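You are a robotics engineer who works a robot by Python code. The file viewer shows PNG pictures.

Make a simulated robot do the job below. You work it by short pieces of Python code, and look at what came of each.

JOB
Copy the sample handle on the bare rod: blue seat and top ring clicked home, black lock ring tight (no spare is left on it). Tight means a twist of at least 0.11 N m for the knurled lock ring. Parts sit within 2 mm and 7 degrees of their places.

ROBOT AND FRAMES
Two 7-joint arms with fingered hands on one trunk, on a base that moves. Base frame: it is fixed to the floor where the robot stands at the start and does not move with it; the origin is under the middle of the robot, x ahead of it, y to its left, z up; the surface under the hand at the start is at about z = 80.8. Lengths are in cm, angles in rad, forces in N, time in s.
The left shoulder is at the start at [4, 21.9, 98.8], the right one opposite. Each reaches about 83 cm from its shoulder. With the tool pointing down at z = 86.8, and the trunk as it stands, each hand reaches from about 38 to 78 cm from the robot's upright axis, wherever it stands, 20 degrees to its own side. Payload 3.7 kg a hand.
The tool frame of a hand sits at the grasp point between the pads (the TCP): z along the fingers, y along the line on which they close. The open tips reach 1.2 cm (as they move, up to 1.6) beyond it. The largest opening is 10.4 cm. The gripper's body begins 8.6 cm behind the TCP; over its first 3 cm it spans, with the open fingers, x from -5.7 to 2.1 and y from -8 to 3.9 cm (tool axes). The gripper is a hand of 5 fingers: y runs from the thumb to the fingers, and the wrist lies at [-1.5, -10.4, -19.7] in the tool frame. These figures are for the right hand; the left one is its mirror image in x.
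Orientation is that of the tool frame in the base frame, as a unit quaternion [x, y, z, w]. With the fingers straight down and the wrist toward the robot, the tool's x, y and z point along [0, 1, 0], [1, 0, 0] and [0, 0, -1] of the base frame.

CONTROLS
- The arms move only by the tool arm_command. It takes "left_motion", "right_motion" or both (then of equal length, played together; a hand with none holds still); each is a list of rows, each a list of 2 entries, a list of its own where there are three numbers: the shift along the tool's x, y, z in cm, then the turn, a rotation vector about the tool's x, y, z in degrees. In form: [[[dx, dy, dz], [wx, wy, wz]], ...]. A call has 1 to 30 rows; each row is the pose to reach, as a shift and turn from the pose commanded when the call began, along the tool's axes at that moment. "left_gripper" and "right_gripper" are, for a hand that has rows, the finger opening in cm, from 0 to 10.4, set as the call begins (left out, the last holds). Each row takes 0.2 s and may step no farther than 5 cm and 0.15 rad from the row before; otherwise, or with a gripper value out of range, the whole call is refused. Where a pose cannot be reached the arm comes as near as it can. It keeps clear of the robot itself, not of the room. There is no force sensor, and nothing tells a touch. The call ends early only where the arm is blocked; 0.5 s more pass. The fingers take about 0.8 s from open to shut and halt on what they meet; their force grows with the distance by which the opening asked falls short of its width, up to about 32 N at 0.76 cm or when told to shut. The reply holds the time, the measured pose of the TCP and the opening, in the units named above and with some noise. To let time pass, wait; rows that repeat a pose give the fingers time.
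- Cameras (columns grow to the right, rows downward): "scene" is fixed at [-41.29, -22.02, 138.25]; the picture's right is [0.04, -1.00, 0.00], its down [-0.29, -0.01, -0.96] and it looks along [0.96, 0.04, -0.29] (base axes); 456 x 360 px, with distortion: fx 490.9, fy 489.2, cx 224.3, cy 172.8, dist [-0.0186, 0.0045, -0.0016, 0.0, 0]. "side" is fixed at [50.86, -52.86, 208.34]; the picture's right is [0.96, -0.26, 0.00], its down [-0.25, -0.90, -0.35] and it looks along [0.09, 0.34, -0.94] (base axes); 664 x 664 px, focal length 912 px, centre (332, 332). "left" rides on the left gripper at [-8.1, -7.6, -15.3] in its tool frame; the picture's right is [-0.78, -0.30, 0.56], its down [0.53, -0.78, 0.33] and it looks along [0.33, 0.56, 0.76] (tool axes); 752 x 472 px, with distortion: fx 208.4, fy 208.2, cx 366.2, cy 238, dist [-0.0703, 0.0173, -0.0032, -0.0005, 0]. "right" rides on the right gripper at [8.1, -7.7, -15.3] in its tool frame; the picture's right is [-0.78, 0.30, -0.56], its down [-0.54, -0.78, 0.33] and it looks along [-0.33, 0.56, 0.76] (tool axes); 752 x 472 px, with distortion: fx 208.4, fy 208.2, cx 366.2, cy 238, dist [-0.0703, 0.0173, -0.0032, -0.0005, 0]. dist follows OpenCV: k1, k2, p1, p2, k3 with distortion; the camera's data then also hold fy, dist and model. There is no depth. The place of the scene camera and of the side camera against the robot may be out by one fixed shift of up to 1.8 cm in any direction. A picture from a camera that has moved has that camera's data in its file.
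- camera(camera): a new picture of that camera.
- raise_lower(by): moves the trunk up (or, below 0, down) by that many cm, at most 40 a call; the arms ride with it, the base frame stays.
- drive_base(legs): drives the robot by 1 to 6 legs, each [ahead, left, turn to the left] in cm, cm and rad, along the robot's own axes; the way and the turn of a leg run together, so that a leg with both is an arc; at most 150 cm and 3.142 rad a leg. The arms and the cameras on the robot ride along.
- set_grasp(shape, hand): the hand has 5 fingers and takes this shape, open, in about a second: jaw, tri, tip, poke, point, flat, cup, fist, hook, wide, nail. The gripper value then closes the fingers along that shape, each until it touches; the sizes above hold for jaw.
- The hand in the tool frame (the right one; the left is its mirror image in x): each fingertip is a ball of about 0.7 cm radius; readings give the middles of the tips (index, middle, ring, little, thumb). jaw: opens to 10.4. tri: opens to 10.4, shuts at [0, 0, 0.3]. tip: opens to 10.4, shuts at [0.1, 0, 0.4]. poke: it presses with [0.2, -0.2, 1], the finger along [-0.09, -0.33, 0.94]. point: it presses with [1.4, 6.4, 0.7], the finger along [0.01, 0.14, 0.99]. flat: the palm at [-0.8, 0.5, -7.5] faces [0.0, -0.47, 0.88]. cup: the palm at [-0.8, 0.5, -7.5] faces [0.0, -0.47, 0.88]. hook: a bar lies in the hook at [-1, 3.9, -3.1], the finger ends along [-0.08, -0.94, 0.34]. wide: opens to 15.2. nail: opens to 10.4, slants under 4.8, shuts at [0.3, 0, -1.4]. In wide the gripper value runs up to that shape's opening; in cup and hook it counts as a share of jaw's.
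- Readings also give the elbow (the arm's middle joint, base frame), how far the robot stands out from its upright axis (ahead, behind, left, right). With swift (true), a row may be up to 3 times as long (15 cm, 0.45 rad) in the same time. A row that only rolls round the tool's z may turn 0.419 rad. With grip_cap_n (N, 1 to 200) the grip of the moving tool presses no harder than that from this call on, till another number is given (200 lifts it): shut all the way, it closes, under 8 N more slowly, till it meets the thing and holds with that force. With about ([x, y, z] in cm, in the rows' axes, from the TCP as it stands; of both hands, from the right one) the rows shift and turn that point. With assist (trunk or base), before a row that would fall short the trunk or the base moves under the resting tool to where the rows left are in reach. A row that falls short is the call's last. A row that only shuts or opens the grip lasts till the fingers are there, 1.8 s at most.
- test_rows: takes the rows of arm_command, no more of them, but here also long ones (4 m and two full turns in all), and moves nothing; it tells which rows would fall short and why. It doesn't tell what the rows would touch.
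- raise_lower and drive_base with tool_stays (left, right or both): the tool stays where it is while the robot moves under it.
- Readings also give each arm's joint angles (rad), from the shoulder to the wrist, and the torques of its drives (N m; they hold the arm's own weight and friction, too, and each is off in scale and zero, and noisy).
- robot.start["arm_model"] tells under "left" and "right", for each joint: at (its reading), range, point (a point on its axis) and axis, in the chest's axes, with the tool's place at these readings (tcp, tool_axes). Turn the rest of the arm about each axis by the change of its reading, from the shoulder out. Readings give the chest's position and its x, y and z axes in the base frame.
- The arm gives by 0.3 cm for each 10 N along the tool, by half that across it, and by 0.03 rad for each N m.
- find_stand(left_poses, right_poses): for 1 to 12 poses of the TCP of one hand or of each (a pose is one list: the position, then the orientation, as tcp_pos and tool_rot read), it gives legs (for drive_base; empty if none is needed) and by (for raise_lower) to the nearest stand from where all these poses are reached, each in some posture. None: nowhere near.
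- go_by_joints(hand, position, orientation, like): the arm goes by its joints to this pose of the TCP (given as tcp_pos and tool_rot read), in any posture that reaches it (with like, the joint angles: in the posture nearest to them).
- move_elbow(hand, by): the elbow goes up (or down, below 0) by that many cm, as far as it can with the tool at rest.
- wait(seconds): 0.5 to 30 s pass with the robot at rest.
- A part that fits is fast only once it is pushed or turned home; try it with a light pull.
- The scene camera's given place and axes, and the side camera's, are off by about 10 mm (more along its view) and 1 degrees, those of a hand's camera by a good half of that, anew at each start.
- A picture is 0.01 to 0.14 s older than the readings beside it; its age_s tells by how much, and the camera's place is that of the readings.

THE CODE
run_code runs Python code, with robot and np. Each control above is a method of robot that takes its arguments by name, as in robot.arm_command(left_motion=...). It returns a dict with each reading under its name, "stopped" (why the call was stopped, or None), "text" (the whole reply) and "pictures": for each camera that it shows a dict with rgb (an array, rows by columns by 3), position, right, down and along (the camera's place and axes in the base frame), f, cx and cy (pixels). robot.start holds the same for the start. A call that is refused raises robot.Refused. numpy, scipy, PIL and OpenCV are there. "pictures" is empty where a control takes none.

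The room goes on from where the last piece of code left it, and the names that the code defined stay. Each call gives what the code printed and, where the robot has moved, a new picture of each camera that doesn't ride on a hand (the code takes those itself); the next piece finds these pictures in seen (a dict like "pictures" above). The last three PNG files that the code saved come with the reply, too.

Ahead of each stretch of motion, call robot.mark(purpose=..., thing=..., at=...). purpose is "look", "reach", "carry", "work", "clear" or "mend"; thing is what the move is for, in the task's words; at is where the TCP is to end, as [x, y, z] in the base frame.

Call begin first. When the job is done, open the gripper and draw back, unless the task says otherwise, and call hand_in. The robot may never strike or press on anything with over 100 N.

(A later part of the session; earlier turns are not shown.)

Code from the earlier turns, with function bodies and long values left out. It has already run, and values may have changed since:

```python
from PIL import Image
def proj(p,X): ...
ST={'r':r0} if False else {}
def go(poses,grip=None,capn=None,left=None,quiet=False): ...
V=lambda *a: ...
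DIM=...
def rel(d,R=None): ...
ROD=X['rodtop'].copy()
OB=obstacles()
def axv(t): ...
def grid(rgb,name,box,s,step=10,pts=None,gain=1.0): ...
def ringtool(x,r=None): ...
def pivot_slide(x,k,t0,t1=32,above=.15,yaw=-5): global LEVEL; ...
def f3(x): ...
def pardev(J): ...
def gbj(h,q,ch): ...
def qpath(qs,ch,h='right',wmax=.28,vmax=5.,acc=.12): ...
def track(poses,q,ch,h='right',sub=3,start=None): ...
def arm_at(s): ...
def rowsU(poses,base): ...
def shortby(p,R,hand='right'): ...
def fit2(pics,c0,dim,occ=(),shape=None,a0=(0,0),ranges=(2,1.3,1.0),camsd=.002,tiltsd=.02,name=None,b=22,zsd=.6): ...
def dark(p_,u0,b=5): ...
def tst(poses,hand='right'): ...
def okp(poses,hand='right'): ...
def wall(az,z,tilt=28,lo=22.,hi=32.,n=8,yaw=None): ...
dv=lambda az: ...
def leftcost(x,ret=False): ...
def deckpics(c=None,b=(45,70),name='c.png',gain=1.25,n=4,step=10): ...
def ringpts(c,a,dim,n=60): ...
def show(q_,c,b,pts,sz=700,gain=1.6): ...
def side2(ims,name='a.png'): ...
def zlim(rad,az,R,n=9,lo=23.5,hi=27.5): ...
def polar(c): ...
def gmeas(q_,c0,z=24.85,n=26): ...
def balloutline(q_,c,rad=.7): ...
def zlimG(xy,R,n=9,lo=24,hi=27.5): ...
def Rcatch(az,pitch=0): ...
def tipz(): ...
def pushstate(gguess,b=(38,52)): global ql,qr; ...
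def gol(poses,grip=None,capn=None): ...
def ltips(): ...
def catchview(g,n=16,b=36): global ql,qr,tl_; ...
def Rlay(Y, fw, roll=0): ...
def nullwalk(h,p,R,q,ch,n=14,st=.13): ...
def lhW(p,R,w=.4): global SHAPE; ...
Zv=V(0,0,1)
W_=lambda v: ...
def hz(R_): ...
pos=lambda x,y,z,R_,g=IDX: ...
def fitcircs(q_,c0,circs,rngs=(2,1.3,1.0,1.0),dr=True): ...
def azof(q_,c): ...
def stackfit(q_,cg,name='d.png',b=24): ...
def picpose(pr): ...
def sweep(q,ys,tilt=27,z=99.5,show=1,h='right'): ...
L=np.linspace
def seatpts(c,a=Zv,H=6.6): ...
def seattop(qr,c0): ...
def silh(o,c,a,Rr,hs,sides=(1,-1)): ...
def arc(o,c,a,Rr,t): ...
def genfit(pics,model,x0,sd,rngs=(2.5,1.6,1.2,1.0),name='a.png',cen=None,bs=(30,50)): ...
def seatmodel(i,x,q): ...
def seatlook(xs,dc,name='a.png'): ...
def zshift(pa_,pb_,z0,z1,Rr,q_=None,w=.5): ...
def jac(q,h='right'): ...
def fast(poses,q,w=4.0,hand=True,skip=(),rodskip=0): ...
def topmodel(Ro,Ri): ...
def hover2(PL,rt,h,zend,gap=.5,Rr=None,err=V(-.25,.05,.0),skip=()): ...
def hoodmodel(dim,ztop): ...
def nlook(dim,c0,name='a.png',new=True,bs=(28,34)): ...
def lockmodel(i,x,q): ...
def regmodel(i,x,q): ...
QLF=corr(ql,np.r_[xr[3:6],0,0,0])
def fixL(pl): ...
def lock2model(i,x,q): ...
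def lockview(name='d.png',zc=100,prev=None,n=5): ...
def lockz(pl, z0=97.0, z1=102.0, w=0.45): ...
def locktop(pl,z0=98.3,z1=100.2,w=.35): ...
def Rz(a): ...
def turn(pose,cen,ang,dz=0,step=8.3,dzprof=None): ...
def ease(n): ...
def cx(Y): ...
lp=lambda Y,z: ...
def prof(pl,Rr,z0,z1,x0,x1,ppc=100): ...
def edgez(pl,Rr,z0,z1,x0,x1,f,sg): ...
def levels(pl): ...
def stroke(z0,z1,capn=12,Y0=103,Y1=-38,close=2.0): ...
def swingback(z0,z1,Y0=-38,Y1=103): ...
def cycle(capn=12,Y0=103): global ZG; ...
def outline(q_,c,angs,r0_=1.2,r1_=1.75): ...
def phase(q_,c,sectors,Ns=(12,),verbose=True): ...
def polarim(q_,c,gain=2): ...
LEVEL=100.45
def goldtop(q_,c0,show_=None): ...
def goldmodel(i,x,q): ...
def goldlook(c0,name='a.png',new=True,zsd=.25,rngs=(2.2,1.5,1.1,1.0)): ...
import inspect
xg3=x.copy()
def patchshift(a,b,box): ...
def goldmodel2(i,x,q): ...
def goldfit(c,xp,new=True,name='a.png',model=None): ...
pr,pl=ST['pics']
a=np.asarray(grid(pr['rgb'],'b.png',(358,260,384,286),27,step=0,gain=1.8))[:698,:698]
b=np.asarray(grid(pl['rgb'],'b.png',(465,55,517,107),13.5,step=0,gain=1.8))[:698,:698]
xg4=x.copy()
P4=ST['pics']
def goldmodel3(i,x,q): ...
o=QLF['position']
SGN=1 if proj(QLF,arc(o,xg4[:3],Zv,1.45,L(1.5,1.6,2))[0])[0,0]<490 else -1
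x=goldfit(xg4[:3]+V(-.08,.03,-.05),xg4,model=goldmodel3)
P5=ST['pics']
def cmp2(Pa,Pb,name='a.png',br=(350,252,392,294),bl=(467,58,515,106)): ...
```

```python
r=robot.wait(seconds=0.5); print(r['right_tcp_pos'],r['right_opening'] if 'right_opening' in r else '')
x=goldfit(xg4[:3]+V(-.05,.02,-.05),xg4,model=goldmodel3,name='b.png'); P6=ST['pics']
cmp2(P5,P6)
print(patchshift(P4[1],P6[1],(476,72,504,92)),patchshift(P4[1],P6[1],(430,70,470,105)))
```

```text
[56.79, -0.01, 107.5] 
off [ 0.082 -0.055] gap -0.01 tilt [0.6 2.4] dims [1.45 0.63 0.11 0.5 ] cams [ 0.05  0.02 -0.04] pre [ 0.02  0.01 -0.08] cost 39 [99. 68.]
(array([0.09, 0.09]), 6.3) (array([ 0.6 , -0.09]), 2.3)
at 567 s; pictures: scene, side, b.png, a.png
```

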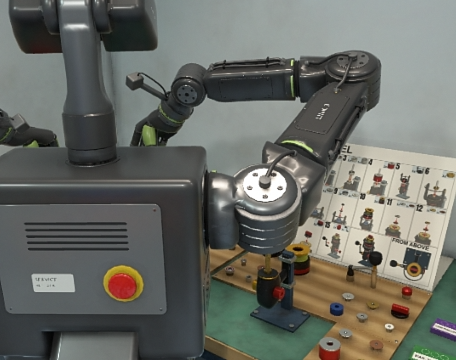

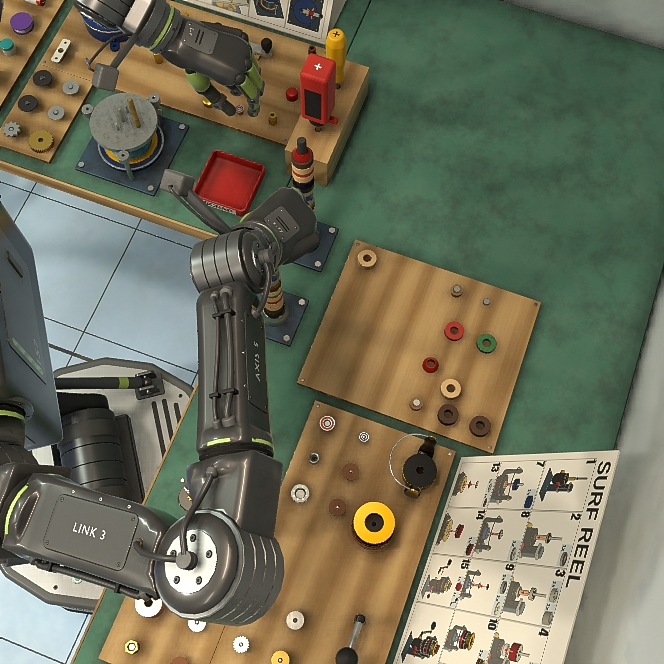

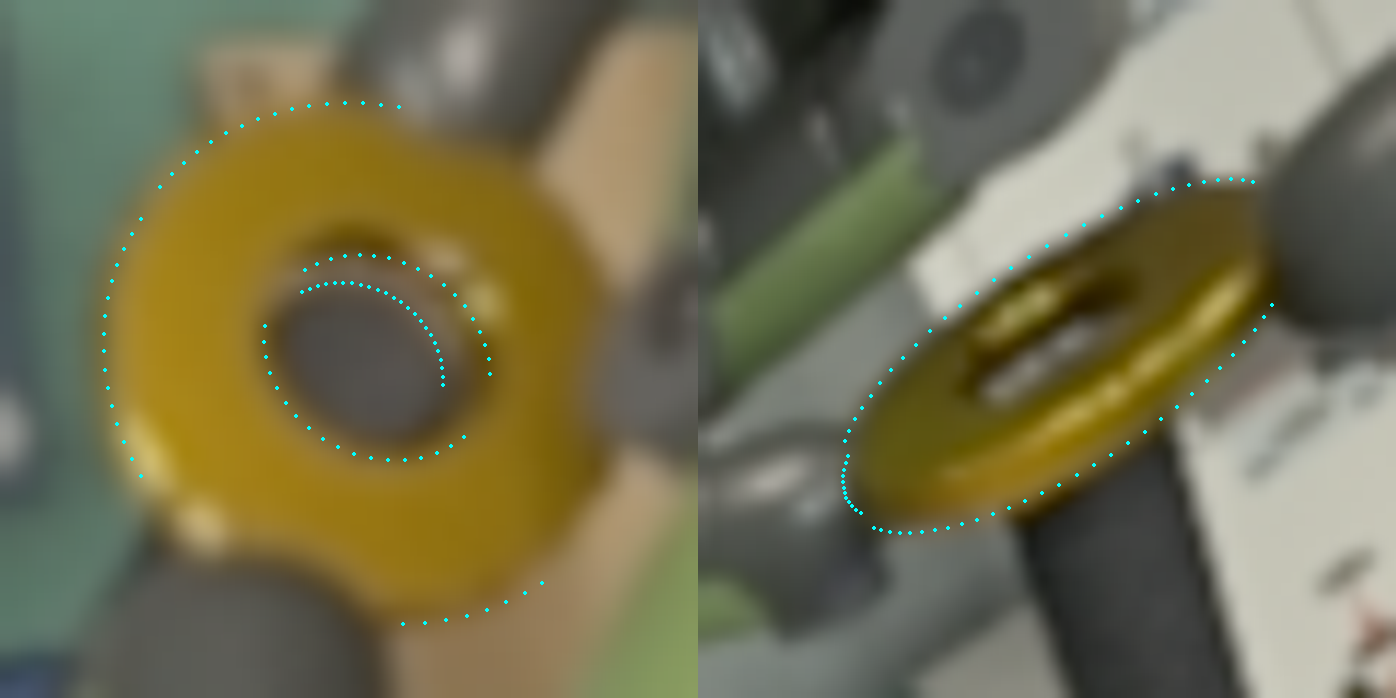

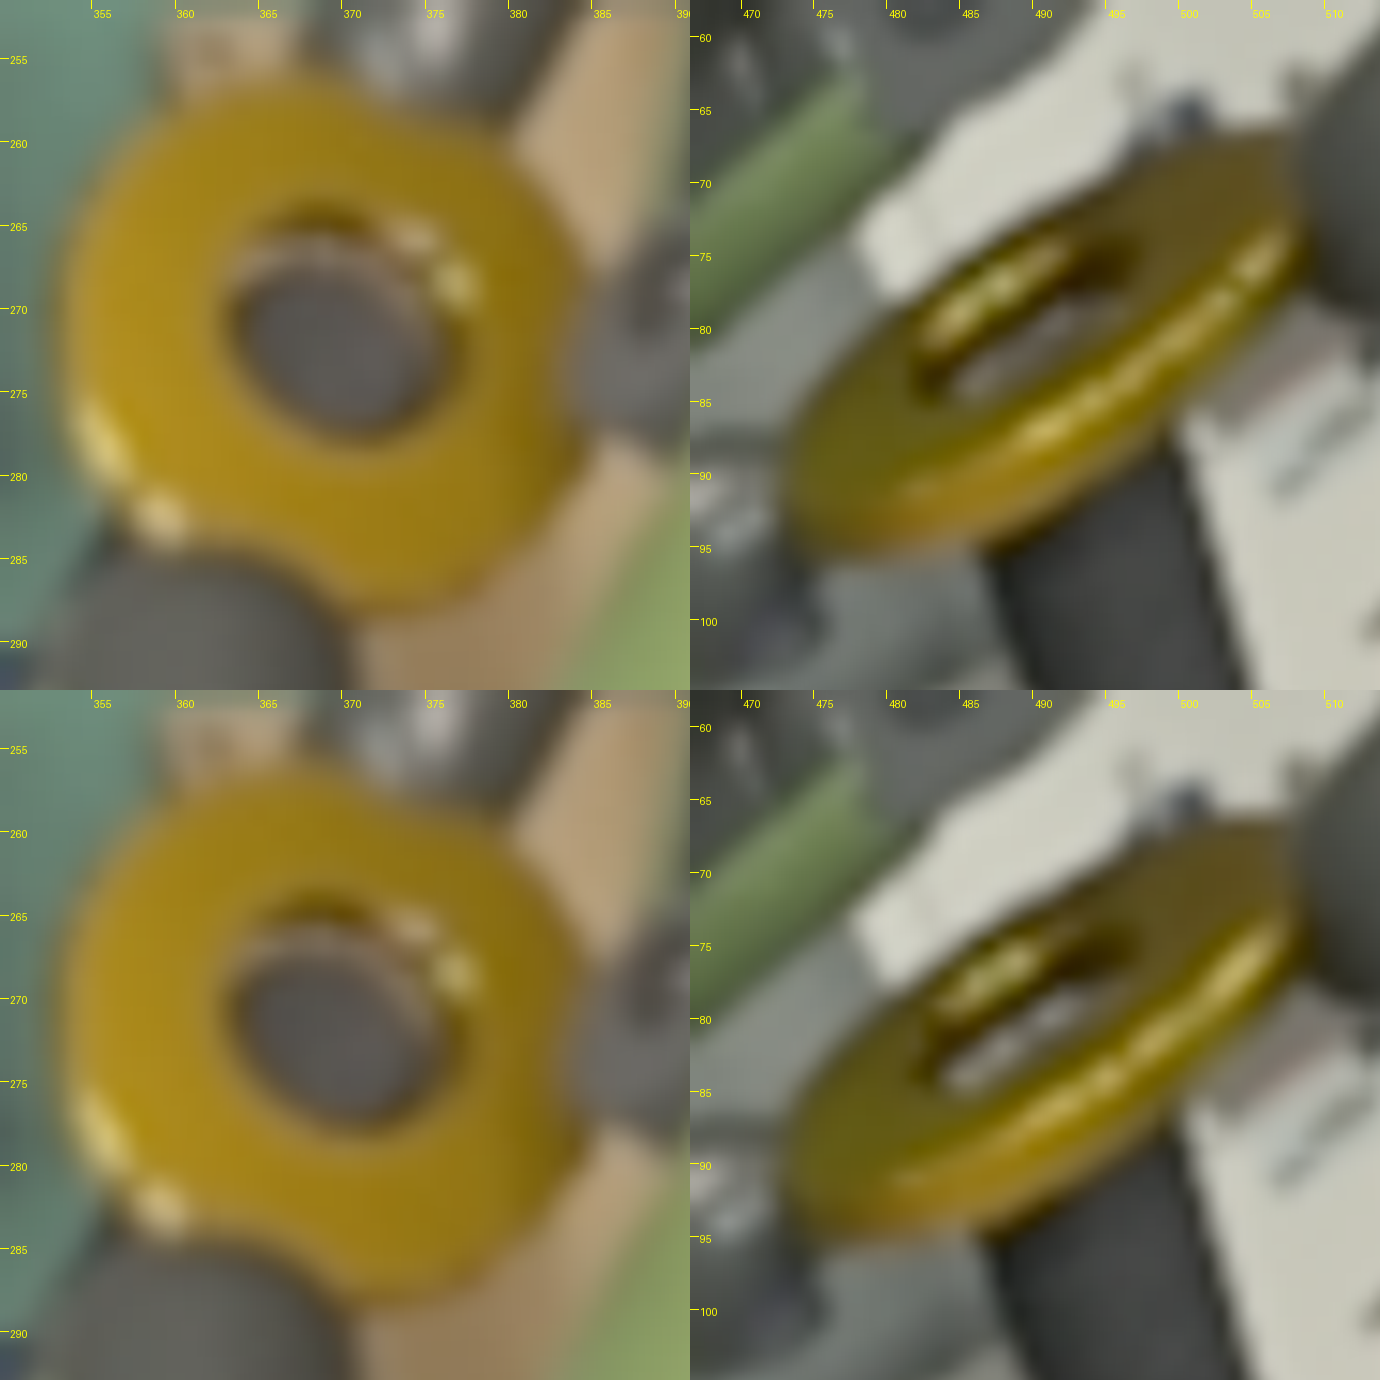

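```python
xg6=x.copy()
r=go([rel([-.075,.05,.0])]*2,quiet=True)
x=goldfit(xg6[:3]+V(-.075,.05,0),xg6,model=goldmodel3,name='b.png'); P7=ST['pics']; xg7=x.copy()
cmp2(P6,P7)
print(patchshift(P6[1],P7[1],(476,72,504,92)),patchshift(P6[1],P7[1],(430,70,470,105)))
```

```text
off [-0.011 -0.11 ] gap -0.04 tilt [0.5 2.2] dims [1.46 0.63 0.11 0.52] cams [ 0.05  0.12 -0.02] pre [ 0.14  0.03 -0.13] cost 37 [94. 68.]
(array([0.16, 0.29]), 10.1) (array([ 0.7 , -0.13]), 2.6)
at 567 s; pictures: scene, side, b.png, a.png
```

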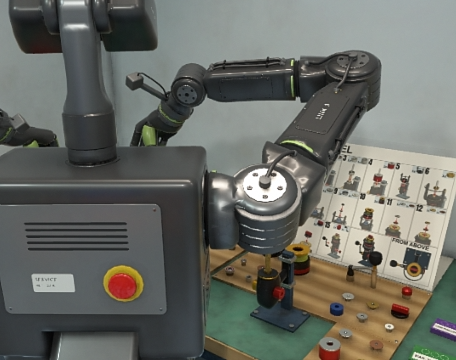

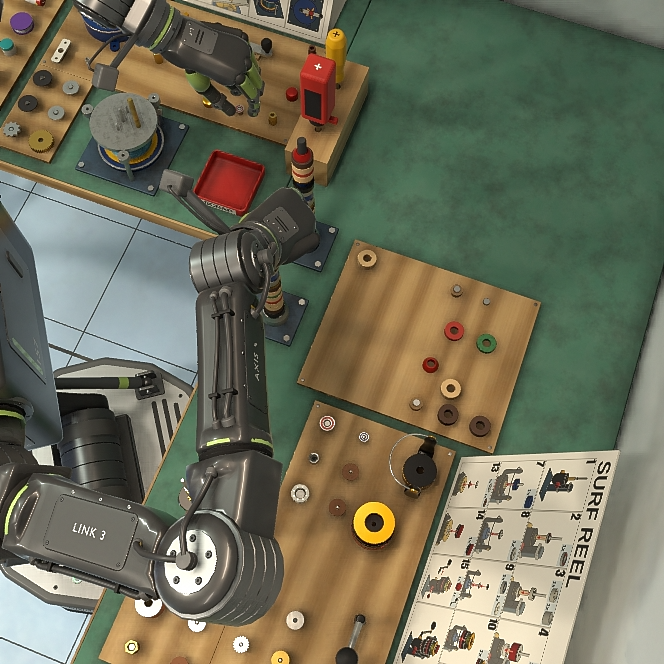

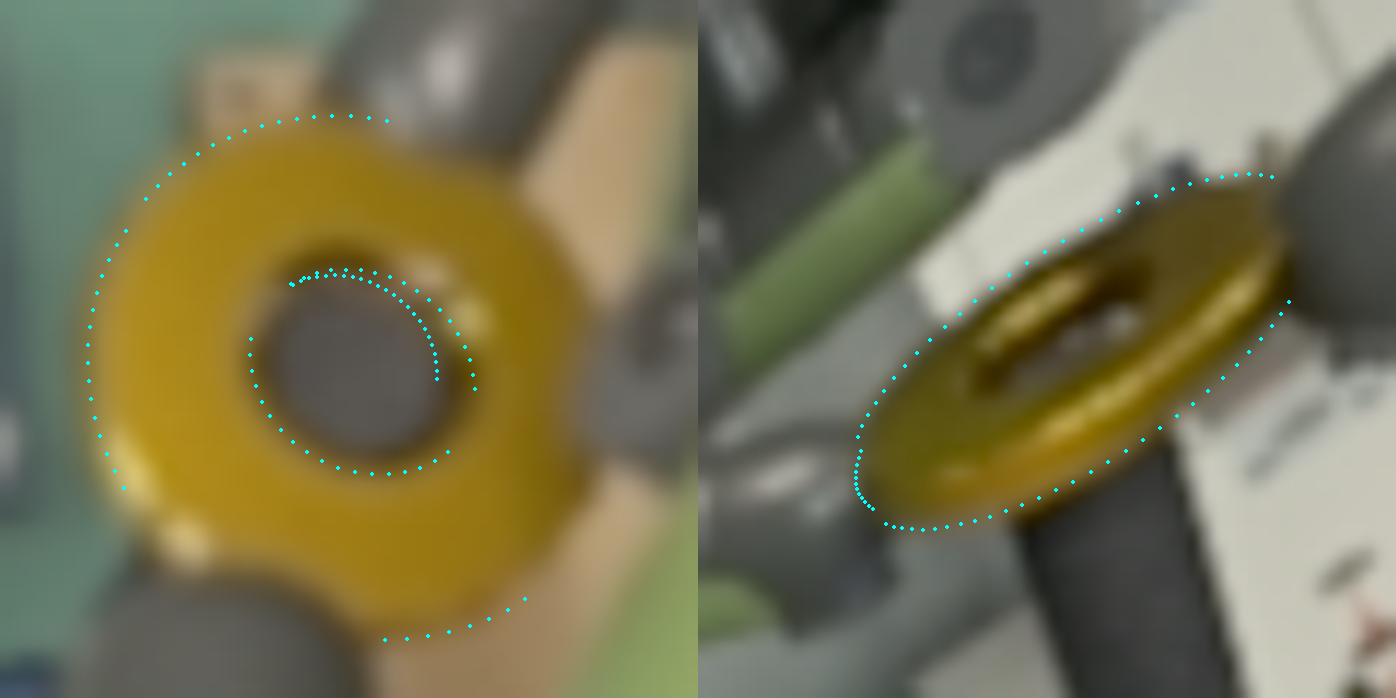

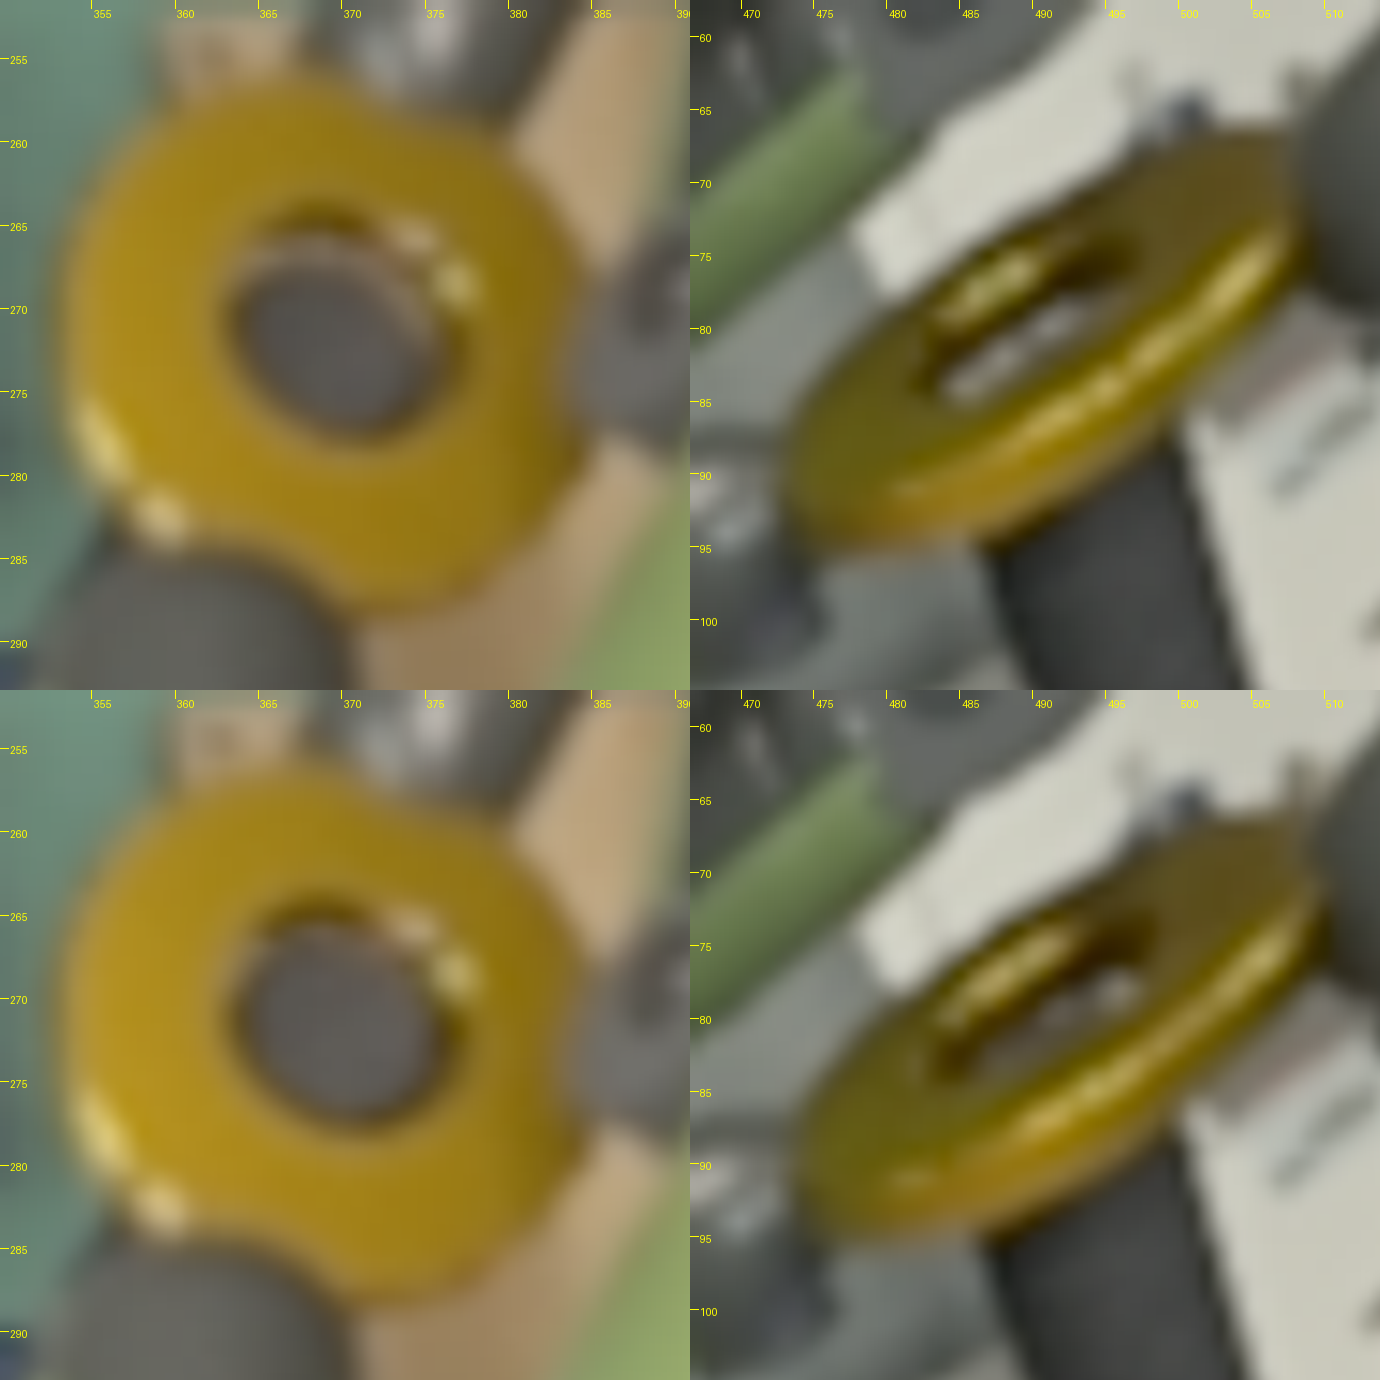

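```python
r=go([rel([.02,.0,-.1]),rel([.035,.0,-.2])],quiet=True)
x=goldfit(ROD+V(0,0,-.05),xg6,model=goldmodel3,name='b.png'); P8=ST['pics']; xg8=x.copy()
cmp2(P7,P8)
print(patchshift(P7[1],P8[1],(515,55,560,85)),patchshift(P7[1],P8[1],(430,70,470,105)))
```

```text
off [-0.074  0.042] gap -0.19 tilt [-0.1  1.6] dims [1.46 0.63 0.11 0.51] cams [-0.07  0.01 -0.06] pre [ 0.01 -0.08 -0.15] cost 35 [100.  69.]
(array([0.64, 1.11]), 21.1) (array([0.71, 2.26]), 3.5)
at 568 s; pictures: scene, side, b.png, a.png
```

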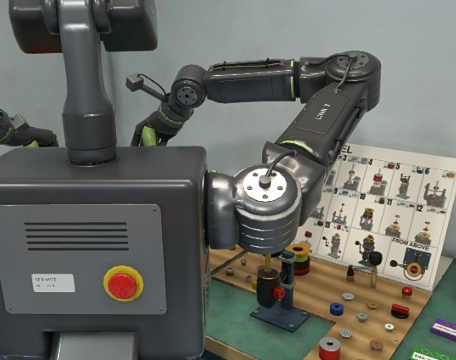

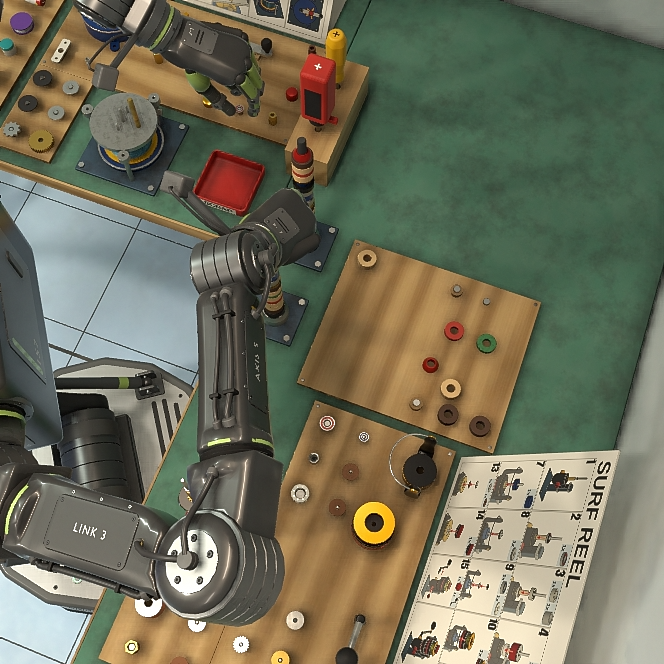

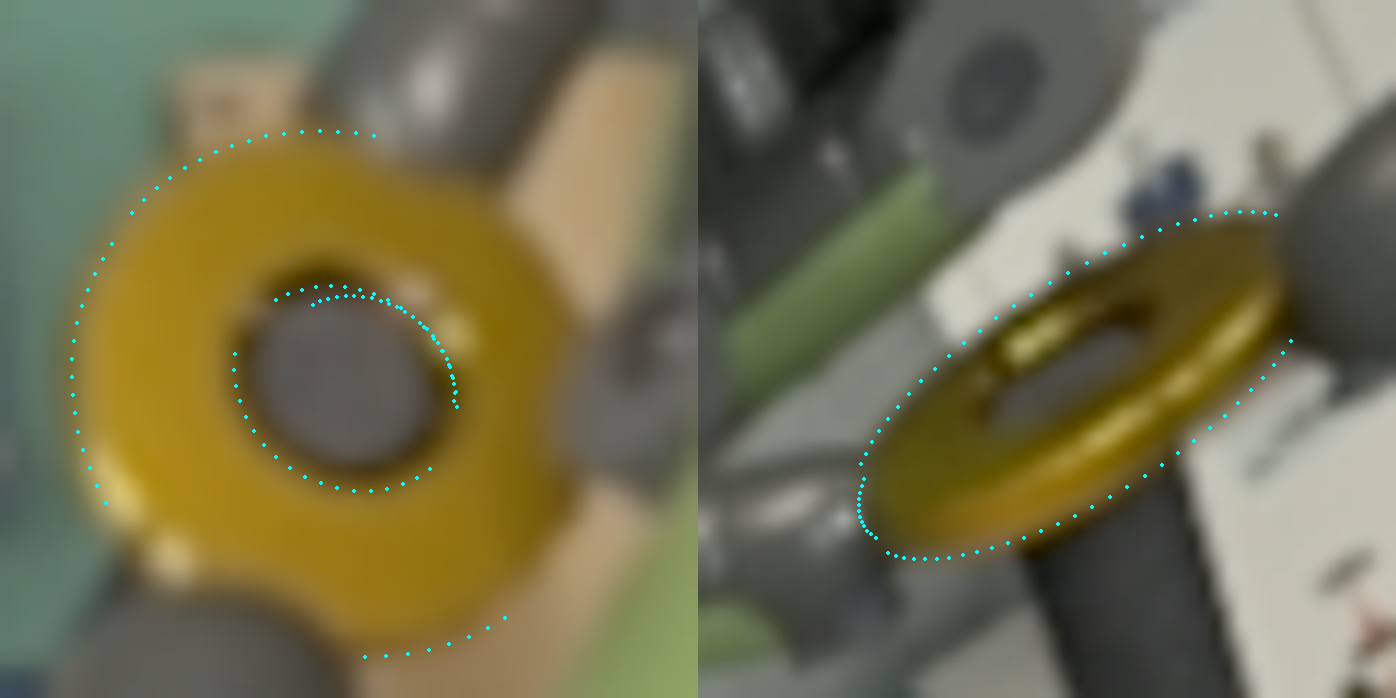

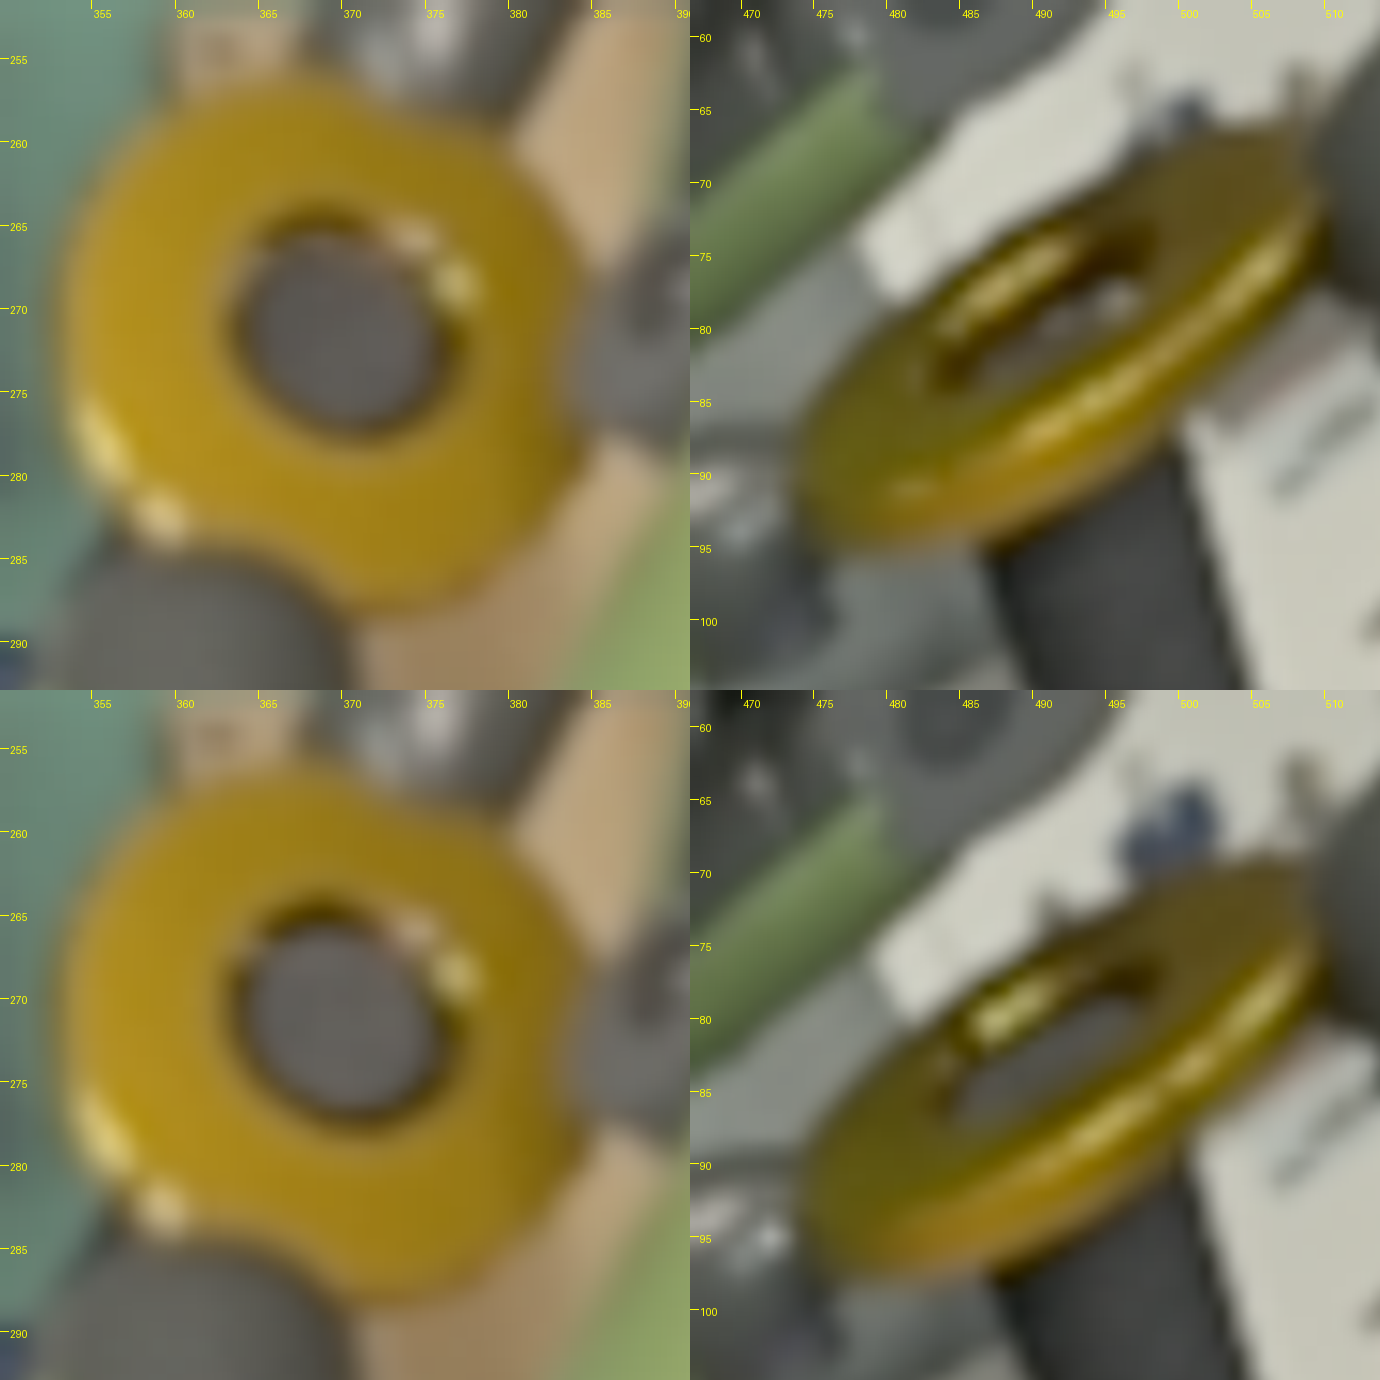

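```python
r=go([rel([.01,.0,-.12]),rel([.02,.0,-.27]),rel([.03,.0,-.45])],quiet=True)
x=goldfit(ROD+V(-.03,0,-.45),xg6,model=goldmodel3,name='b.png'); P9=ST['pics']; xg9=x.copy()
cmp2(P8,P9,bl=(467,62,517,112))
print(ST['r']['right_fingertips'] if 'right_fingertips' in ST['r'] else [k for k in ST['r']])
print(DIM['gold'])
```

```text
off [ 0.038 -0.055] gap -0.66 tilt [1.1 2.1] dims [1.46 0.64 0.1  0.5 ] cams [0.07 0.07 0.06] pre [ 0.12  0.   -0.21] cost 45 [95. 68.]
[[0.32, 1.78, -1.45], [-0.94, -0.37, -5.29], [-2.5, -0.66, -6.15], [-3.67, -0.72, -6.78], [0.28, -2.07, -1.5]]
(1.47, 0.63, 0.42)
at 569 s; pictures: scene, side, b.png, a.png
```

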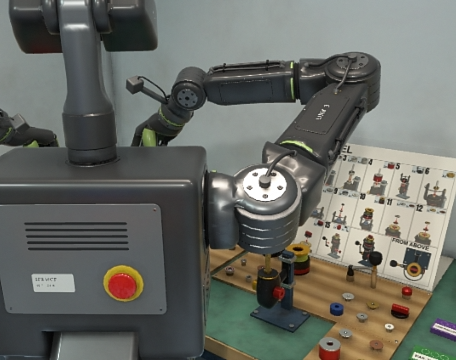

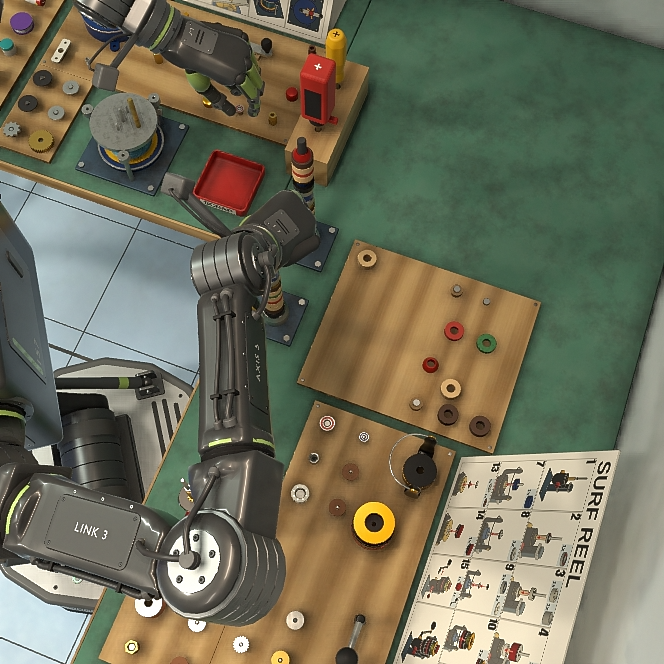

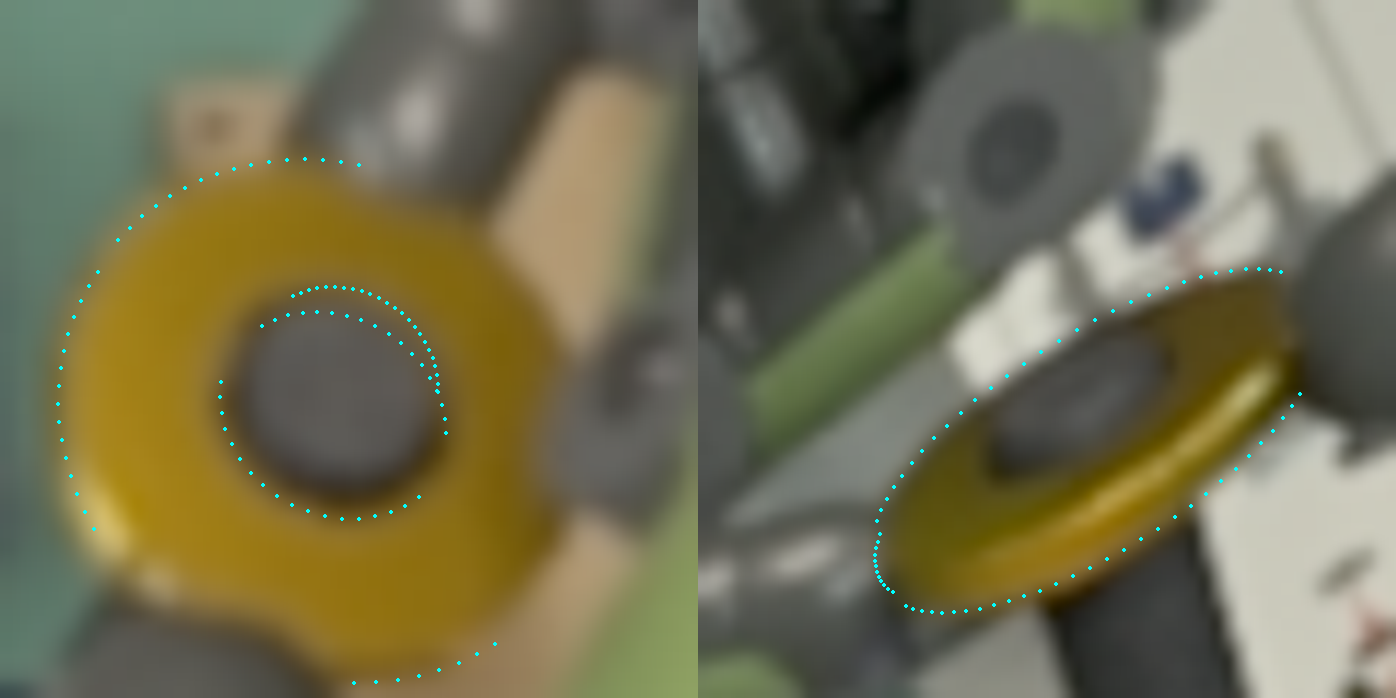

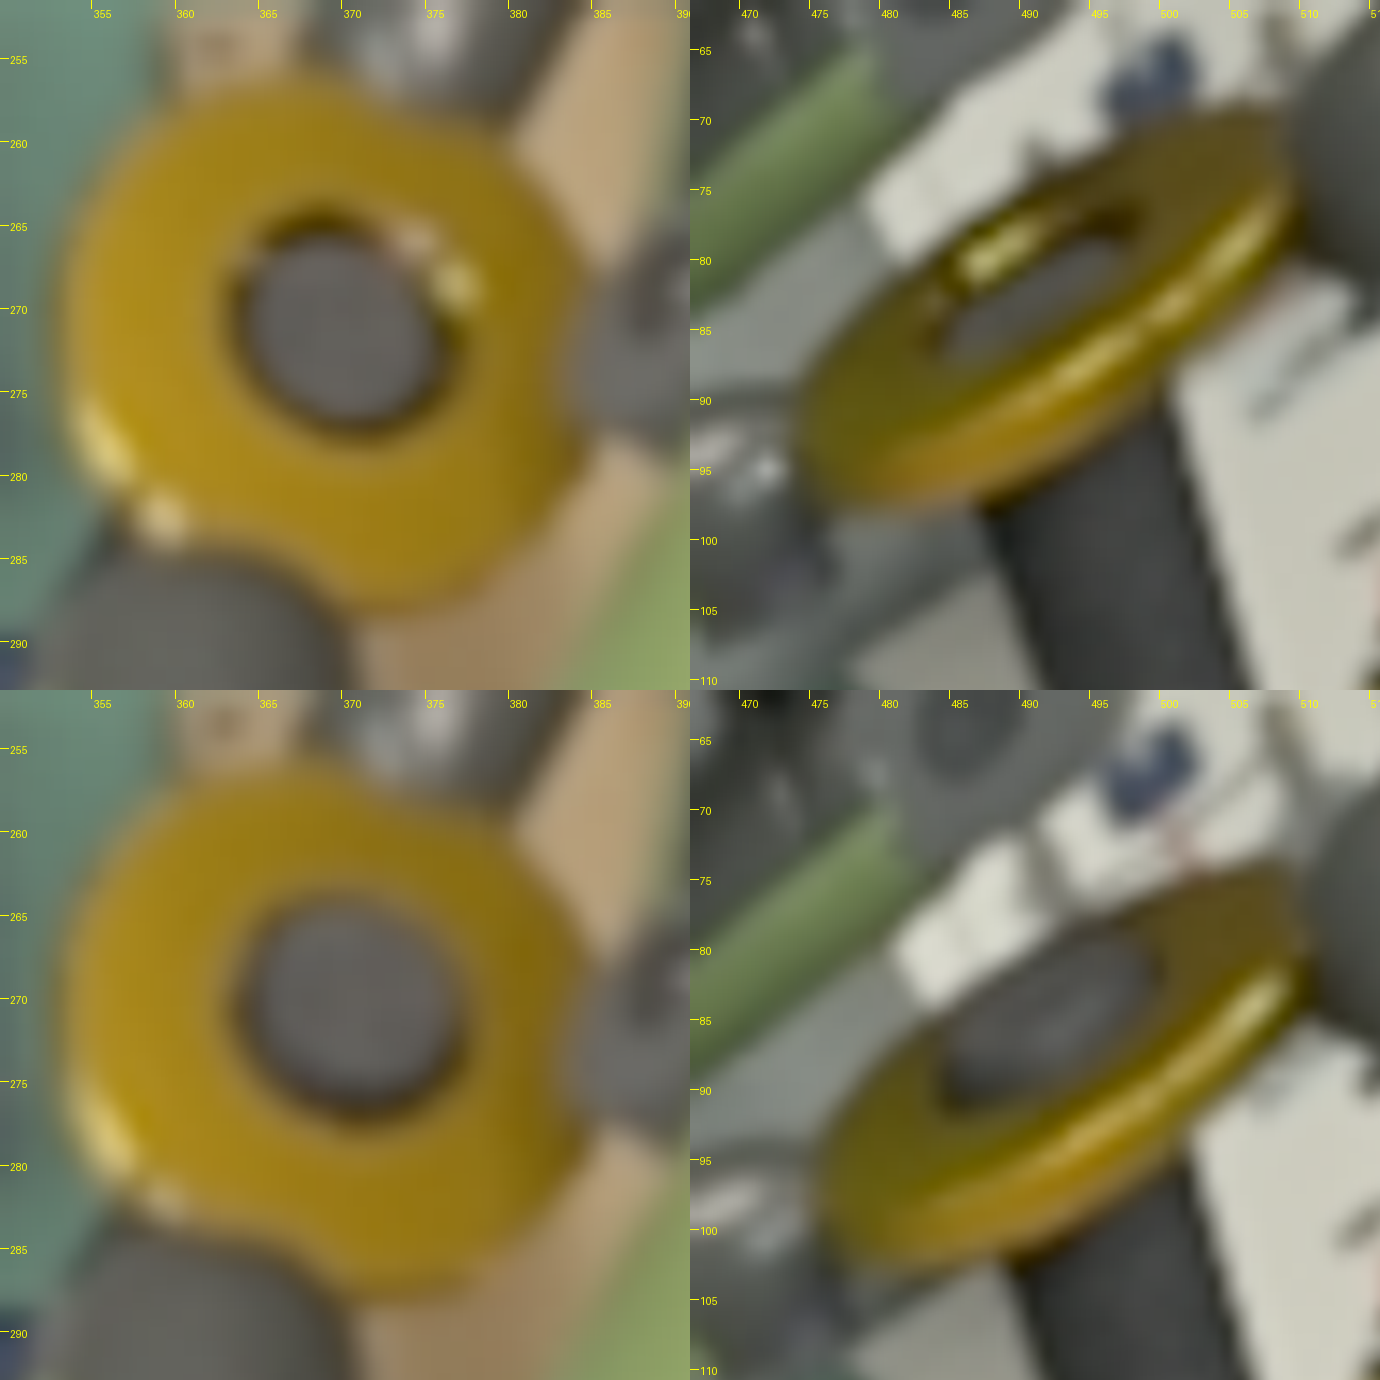

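```python
xt=xg9.copy(); xt[:2]=ROD[:2]; xt[2]=xg9[2]+.21
print(LEVEL, ringtool(xt))
for t1 in (26,29,32):
    P=pivot_slide(xt,'gold1',22,t1,above=.1)
print([np.round(p_[0],2) for p_ in P])
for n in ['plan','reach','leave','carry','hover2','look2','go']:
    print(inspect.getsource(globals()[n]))
print(OB['rod'])
```

```text
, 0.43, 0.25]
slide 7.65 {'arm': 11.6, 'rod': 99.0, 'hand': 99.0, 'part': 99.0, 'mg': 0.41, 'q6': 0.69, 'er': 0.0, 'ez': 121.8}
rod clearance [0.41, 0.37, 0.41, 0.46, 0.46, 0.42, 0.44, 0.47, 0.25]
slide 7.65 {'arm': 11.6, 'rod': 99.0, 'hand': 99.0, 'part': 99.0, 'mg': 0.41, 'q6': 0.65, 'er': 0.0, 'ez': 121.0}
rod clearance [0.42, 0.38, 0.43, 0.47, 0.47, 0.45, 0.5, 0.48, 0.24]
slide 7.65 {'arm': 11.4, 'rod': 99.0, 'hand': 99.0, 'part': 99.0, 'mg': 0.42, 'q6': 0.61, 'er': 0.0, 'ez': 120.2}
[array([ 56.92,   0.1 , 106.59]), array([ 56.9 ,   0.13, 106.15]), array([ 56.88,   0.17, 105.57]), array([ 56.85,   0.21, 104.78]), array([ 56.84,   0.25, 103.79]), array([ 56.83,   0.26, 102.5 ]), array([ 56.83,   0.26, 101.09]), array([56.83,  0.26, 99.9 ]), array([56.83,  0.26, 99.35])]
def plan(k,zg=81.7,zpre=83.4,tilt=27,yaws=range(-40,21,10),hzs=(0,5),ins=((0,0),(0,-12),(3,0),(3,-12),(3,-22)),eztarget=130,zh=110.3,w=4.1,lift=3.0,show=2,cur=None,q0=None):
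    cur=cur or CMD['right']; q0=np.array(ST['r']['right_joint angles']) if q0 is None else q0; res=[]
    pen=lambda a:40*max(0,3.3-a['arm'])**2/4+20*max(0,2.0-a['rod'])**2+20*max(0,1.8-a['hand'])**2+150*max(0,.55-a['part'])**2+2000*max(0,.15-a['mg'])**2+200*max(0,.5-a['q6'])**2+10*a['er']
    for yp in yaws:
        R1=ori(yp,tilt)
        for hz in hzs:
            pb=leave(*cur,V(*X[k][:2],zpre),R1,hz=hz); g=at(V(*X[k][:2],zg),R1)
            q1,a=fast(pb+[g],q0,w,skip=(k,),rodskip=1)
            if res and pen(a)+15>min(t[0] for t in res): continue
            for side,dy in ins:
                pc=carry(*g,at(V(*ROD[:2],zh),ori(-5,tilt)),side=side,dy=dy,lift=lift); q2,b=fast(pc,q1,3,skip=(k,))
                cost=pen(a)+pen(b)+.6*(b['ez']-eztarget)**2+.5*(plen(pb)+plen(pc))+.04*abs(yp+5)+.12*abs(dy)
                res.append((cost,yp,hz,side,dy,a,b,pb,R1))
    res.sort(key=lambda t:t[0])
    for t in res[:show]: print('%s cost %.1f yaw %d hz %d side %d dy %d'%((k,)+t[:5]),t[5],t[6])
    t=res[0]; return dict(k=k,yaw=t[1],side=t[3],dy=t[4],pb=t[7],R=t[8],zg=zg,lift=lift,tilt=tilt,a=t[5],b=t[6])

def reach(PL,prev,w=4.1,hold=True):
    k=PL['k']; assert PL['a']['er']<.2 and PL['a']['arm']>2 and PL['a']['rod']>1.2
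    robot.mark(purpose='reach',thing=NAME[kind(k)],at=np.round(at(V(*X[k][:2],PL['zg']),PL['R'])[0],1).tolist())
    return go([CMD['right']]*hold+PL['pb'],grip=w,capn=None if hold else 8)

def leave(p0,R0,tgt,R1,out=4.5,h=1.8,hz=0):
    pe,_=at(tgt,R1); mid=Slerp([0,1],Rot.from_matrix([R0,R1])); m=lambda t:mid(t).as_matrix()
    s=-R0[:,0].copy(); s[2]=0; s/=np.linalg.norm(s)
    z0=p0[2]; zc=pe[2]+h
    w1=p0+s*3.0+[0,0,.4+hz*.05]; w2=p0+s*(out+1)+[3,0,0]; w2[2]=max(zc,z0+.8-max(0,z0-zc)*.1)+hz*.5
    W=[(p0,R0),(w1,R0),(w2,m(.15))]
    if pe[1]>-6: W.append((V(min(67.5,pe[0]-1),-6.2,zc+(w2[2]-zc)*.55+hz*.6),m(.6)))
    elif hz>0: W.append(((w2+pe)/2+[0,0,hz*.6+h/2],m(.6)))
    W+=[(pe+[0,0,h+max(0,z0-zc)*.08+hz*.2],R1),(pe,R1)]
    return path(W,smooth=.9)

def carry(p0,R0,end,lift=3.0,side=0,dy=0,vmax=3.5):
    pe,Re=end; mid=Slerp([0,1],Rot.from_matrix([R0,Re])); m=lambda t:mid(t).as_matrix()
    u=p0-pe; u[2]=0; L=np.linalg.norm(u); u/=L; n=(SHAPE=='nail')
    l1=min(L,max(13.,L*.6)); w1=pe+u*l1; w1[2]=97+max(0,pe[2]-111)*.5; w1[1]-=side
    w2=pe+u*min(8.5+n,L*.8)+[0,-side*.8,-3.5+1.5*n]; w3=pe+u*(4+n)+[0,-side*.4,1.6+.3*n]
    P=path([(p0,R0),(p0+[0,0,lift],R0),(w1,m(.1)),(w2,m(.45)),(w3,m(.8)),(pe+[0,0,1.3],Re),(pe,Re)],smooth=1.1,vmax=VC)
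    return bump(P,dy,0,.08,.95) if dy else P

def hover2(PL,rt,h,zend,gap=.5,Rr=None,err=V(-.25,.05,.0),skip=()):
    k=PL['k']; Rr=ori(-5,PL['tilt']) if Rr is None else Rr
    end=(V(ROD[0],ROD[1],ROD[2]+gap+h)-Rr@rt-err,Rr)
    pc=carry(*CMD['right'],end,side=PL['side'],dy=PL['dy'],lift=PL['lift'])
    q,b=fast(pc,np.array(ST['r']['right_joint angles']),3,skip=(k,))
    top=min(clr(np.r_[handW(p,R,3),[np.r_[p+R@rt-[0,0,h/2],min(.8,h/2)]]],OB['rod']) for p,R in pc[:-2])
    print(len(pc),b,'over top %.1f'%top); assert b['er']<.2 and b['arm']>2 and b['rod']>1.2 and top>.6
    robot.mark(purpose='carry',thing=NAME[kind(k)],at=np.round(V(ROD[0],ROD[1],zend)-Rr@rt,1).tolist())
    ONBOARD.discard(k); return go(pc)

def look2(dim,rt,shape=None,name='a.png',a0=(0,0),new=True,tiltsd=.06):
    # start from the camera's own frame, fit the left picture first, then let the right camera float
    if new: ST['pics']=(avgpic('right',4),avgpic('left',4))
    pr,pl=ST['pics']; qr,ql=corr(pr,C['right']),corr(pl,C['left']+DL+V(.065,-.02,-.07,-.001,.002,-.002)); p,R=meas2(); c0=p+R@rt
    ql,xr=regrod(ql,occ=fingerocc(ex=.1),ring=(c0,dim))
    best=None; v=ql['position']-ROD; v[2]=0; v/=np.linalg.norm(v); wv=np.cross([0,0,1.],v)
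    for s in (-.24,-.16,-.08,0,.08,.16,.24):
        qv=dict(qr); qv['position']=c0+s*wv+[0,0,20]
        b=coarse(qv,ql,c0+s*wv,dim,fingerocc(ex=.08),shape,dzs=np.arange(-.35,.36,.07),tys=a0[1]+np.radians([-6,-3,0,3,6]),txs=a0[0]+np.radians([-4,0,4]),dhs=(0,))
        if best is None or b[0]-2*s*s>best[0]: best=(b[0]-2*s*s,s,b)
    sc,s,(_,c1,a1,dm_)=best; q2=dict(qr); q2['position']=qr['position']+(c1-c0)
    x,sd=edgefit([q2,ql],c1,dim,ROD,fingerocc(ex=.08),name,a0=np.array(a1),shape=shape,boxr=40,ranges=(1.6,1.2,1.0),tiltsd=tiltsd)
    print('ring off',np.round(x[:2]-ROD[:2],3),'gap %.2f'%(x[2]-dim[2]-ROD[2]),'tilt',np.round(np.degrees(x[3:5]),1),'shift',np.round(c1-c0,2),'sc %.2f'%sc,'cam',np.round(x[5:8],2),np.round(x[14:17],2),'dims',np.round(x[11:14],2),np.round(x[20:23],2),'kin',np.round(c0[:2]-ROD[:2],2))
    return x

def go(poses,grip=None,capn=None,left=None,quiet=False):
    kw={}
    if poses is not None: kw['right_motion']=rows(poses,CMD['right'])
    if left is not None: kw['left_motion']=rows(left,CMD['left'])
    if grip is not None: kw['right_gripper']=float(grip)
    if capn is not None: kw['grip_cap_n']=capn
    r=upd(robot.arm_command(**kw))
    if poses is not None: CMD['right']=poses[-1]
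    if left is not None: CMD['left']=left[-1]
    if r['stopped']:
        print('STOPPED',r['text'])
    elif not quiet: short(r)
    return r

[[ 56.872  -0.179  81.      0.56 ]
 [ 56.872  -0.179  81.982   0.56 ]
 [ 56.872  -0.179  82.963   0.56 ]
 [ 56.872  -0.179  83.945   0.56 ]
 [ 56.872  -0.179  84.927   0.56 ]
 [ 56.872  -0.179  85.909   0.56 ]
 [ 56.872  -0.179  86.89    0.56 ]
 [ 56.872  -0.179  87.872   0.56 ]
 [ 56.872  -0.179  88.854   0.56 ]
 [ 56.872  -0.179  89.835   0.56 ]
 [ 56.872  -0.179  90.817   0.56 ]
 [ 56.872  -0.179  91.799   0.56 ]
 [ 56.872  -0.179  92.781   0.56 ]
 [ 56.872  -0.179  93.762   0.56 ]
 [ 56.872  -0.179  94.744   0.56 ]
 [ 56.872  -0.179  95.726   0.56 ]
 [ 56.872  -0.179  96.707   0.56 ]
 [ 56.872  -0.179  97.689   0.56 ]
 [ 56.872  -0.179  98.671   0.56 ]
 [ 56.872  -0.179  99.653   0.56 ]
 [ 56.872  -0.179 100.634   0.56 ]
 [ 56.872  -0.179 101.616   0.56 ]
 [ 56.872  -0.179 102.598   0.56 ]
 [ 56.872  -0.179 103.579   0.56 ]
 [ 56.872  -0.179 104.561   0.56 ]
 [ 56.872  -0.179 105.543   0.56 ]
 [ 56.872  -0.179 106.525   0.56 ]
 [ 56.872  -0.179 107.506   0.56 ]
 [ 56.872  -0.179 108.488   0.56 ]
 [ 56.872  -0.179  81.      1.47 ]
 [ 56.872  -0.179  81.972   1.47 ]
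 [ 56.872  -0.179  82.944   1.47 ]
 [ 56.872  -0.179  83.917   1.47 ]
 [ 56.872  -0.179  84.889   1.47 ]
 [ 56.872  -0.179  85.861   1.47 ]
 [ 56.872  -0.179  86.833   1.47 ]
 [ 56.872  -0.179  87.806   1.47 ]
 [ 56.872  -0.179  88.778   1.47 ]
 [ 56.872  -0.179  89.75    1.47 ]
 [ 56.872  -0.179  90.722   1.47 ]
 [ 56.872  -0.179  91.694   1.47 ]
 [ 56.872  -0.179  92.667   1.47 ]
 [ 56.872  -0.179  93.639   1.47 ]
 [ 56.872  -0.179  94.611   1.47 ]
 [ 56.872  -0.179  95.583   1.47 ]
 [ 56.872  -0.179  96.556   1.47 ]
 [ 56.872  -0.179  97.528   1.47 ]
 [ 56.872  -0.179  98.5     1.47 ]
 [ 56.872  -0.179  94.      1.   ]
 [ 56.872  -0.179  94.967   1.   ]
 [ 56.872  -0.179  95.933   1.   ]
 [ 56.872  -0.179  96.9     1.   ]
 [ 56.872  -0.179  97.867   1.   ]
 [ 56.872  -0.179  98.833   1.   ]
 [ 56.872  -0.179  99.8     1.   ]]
at 569 s; pictures: none, as the robot has not moved
```

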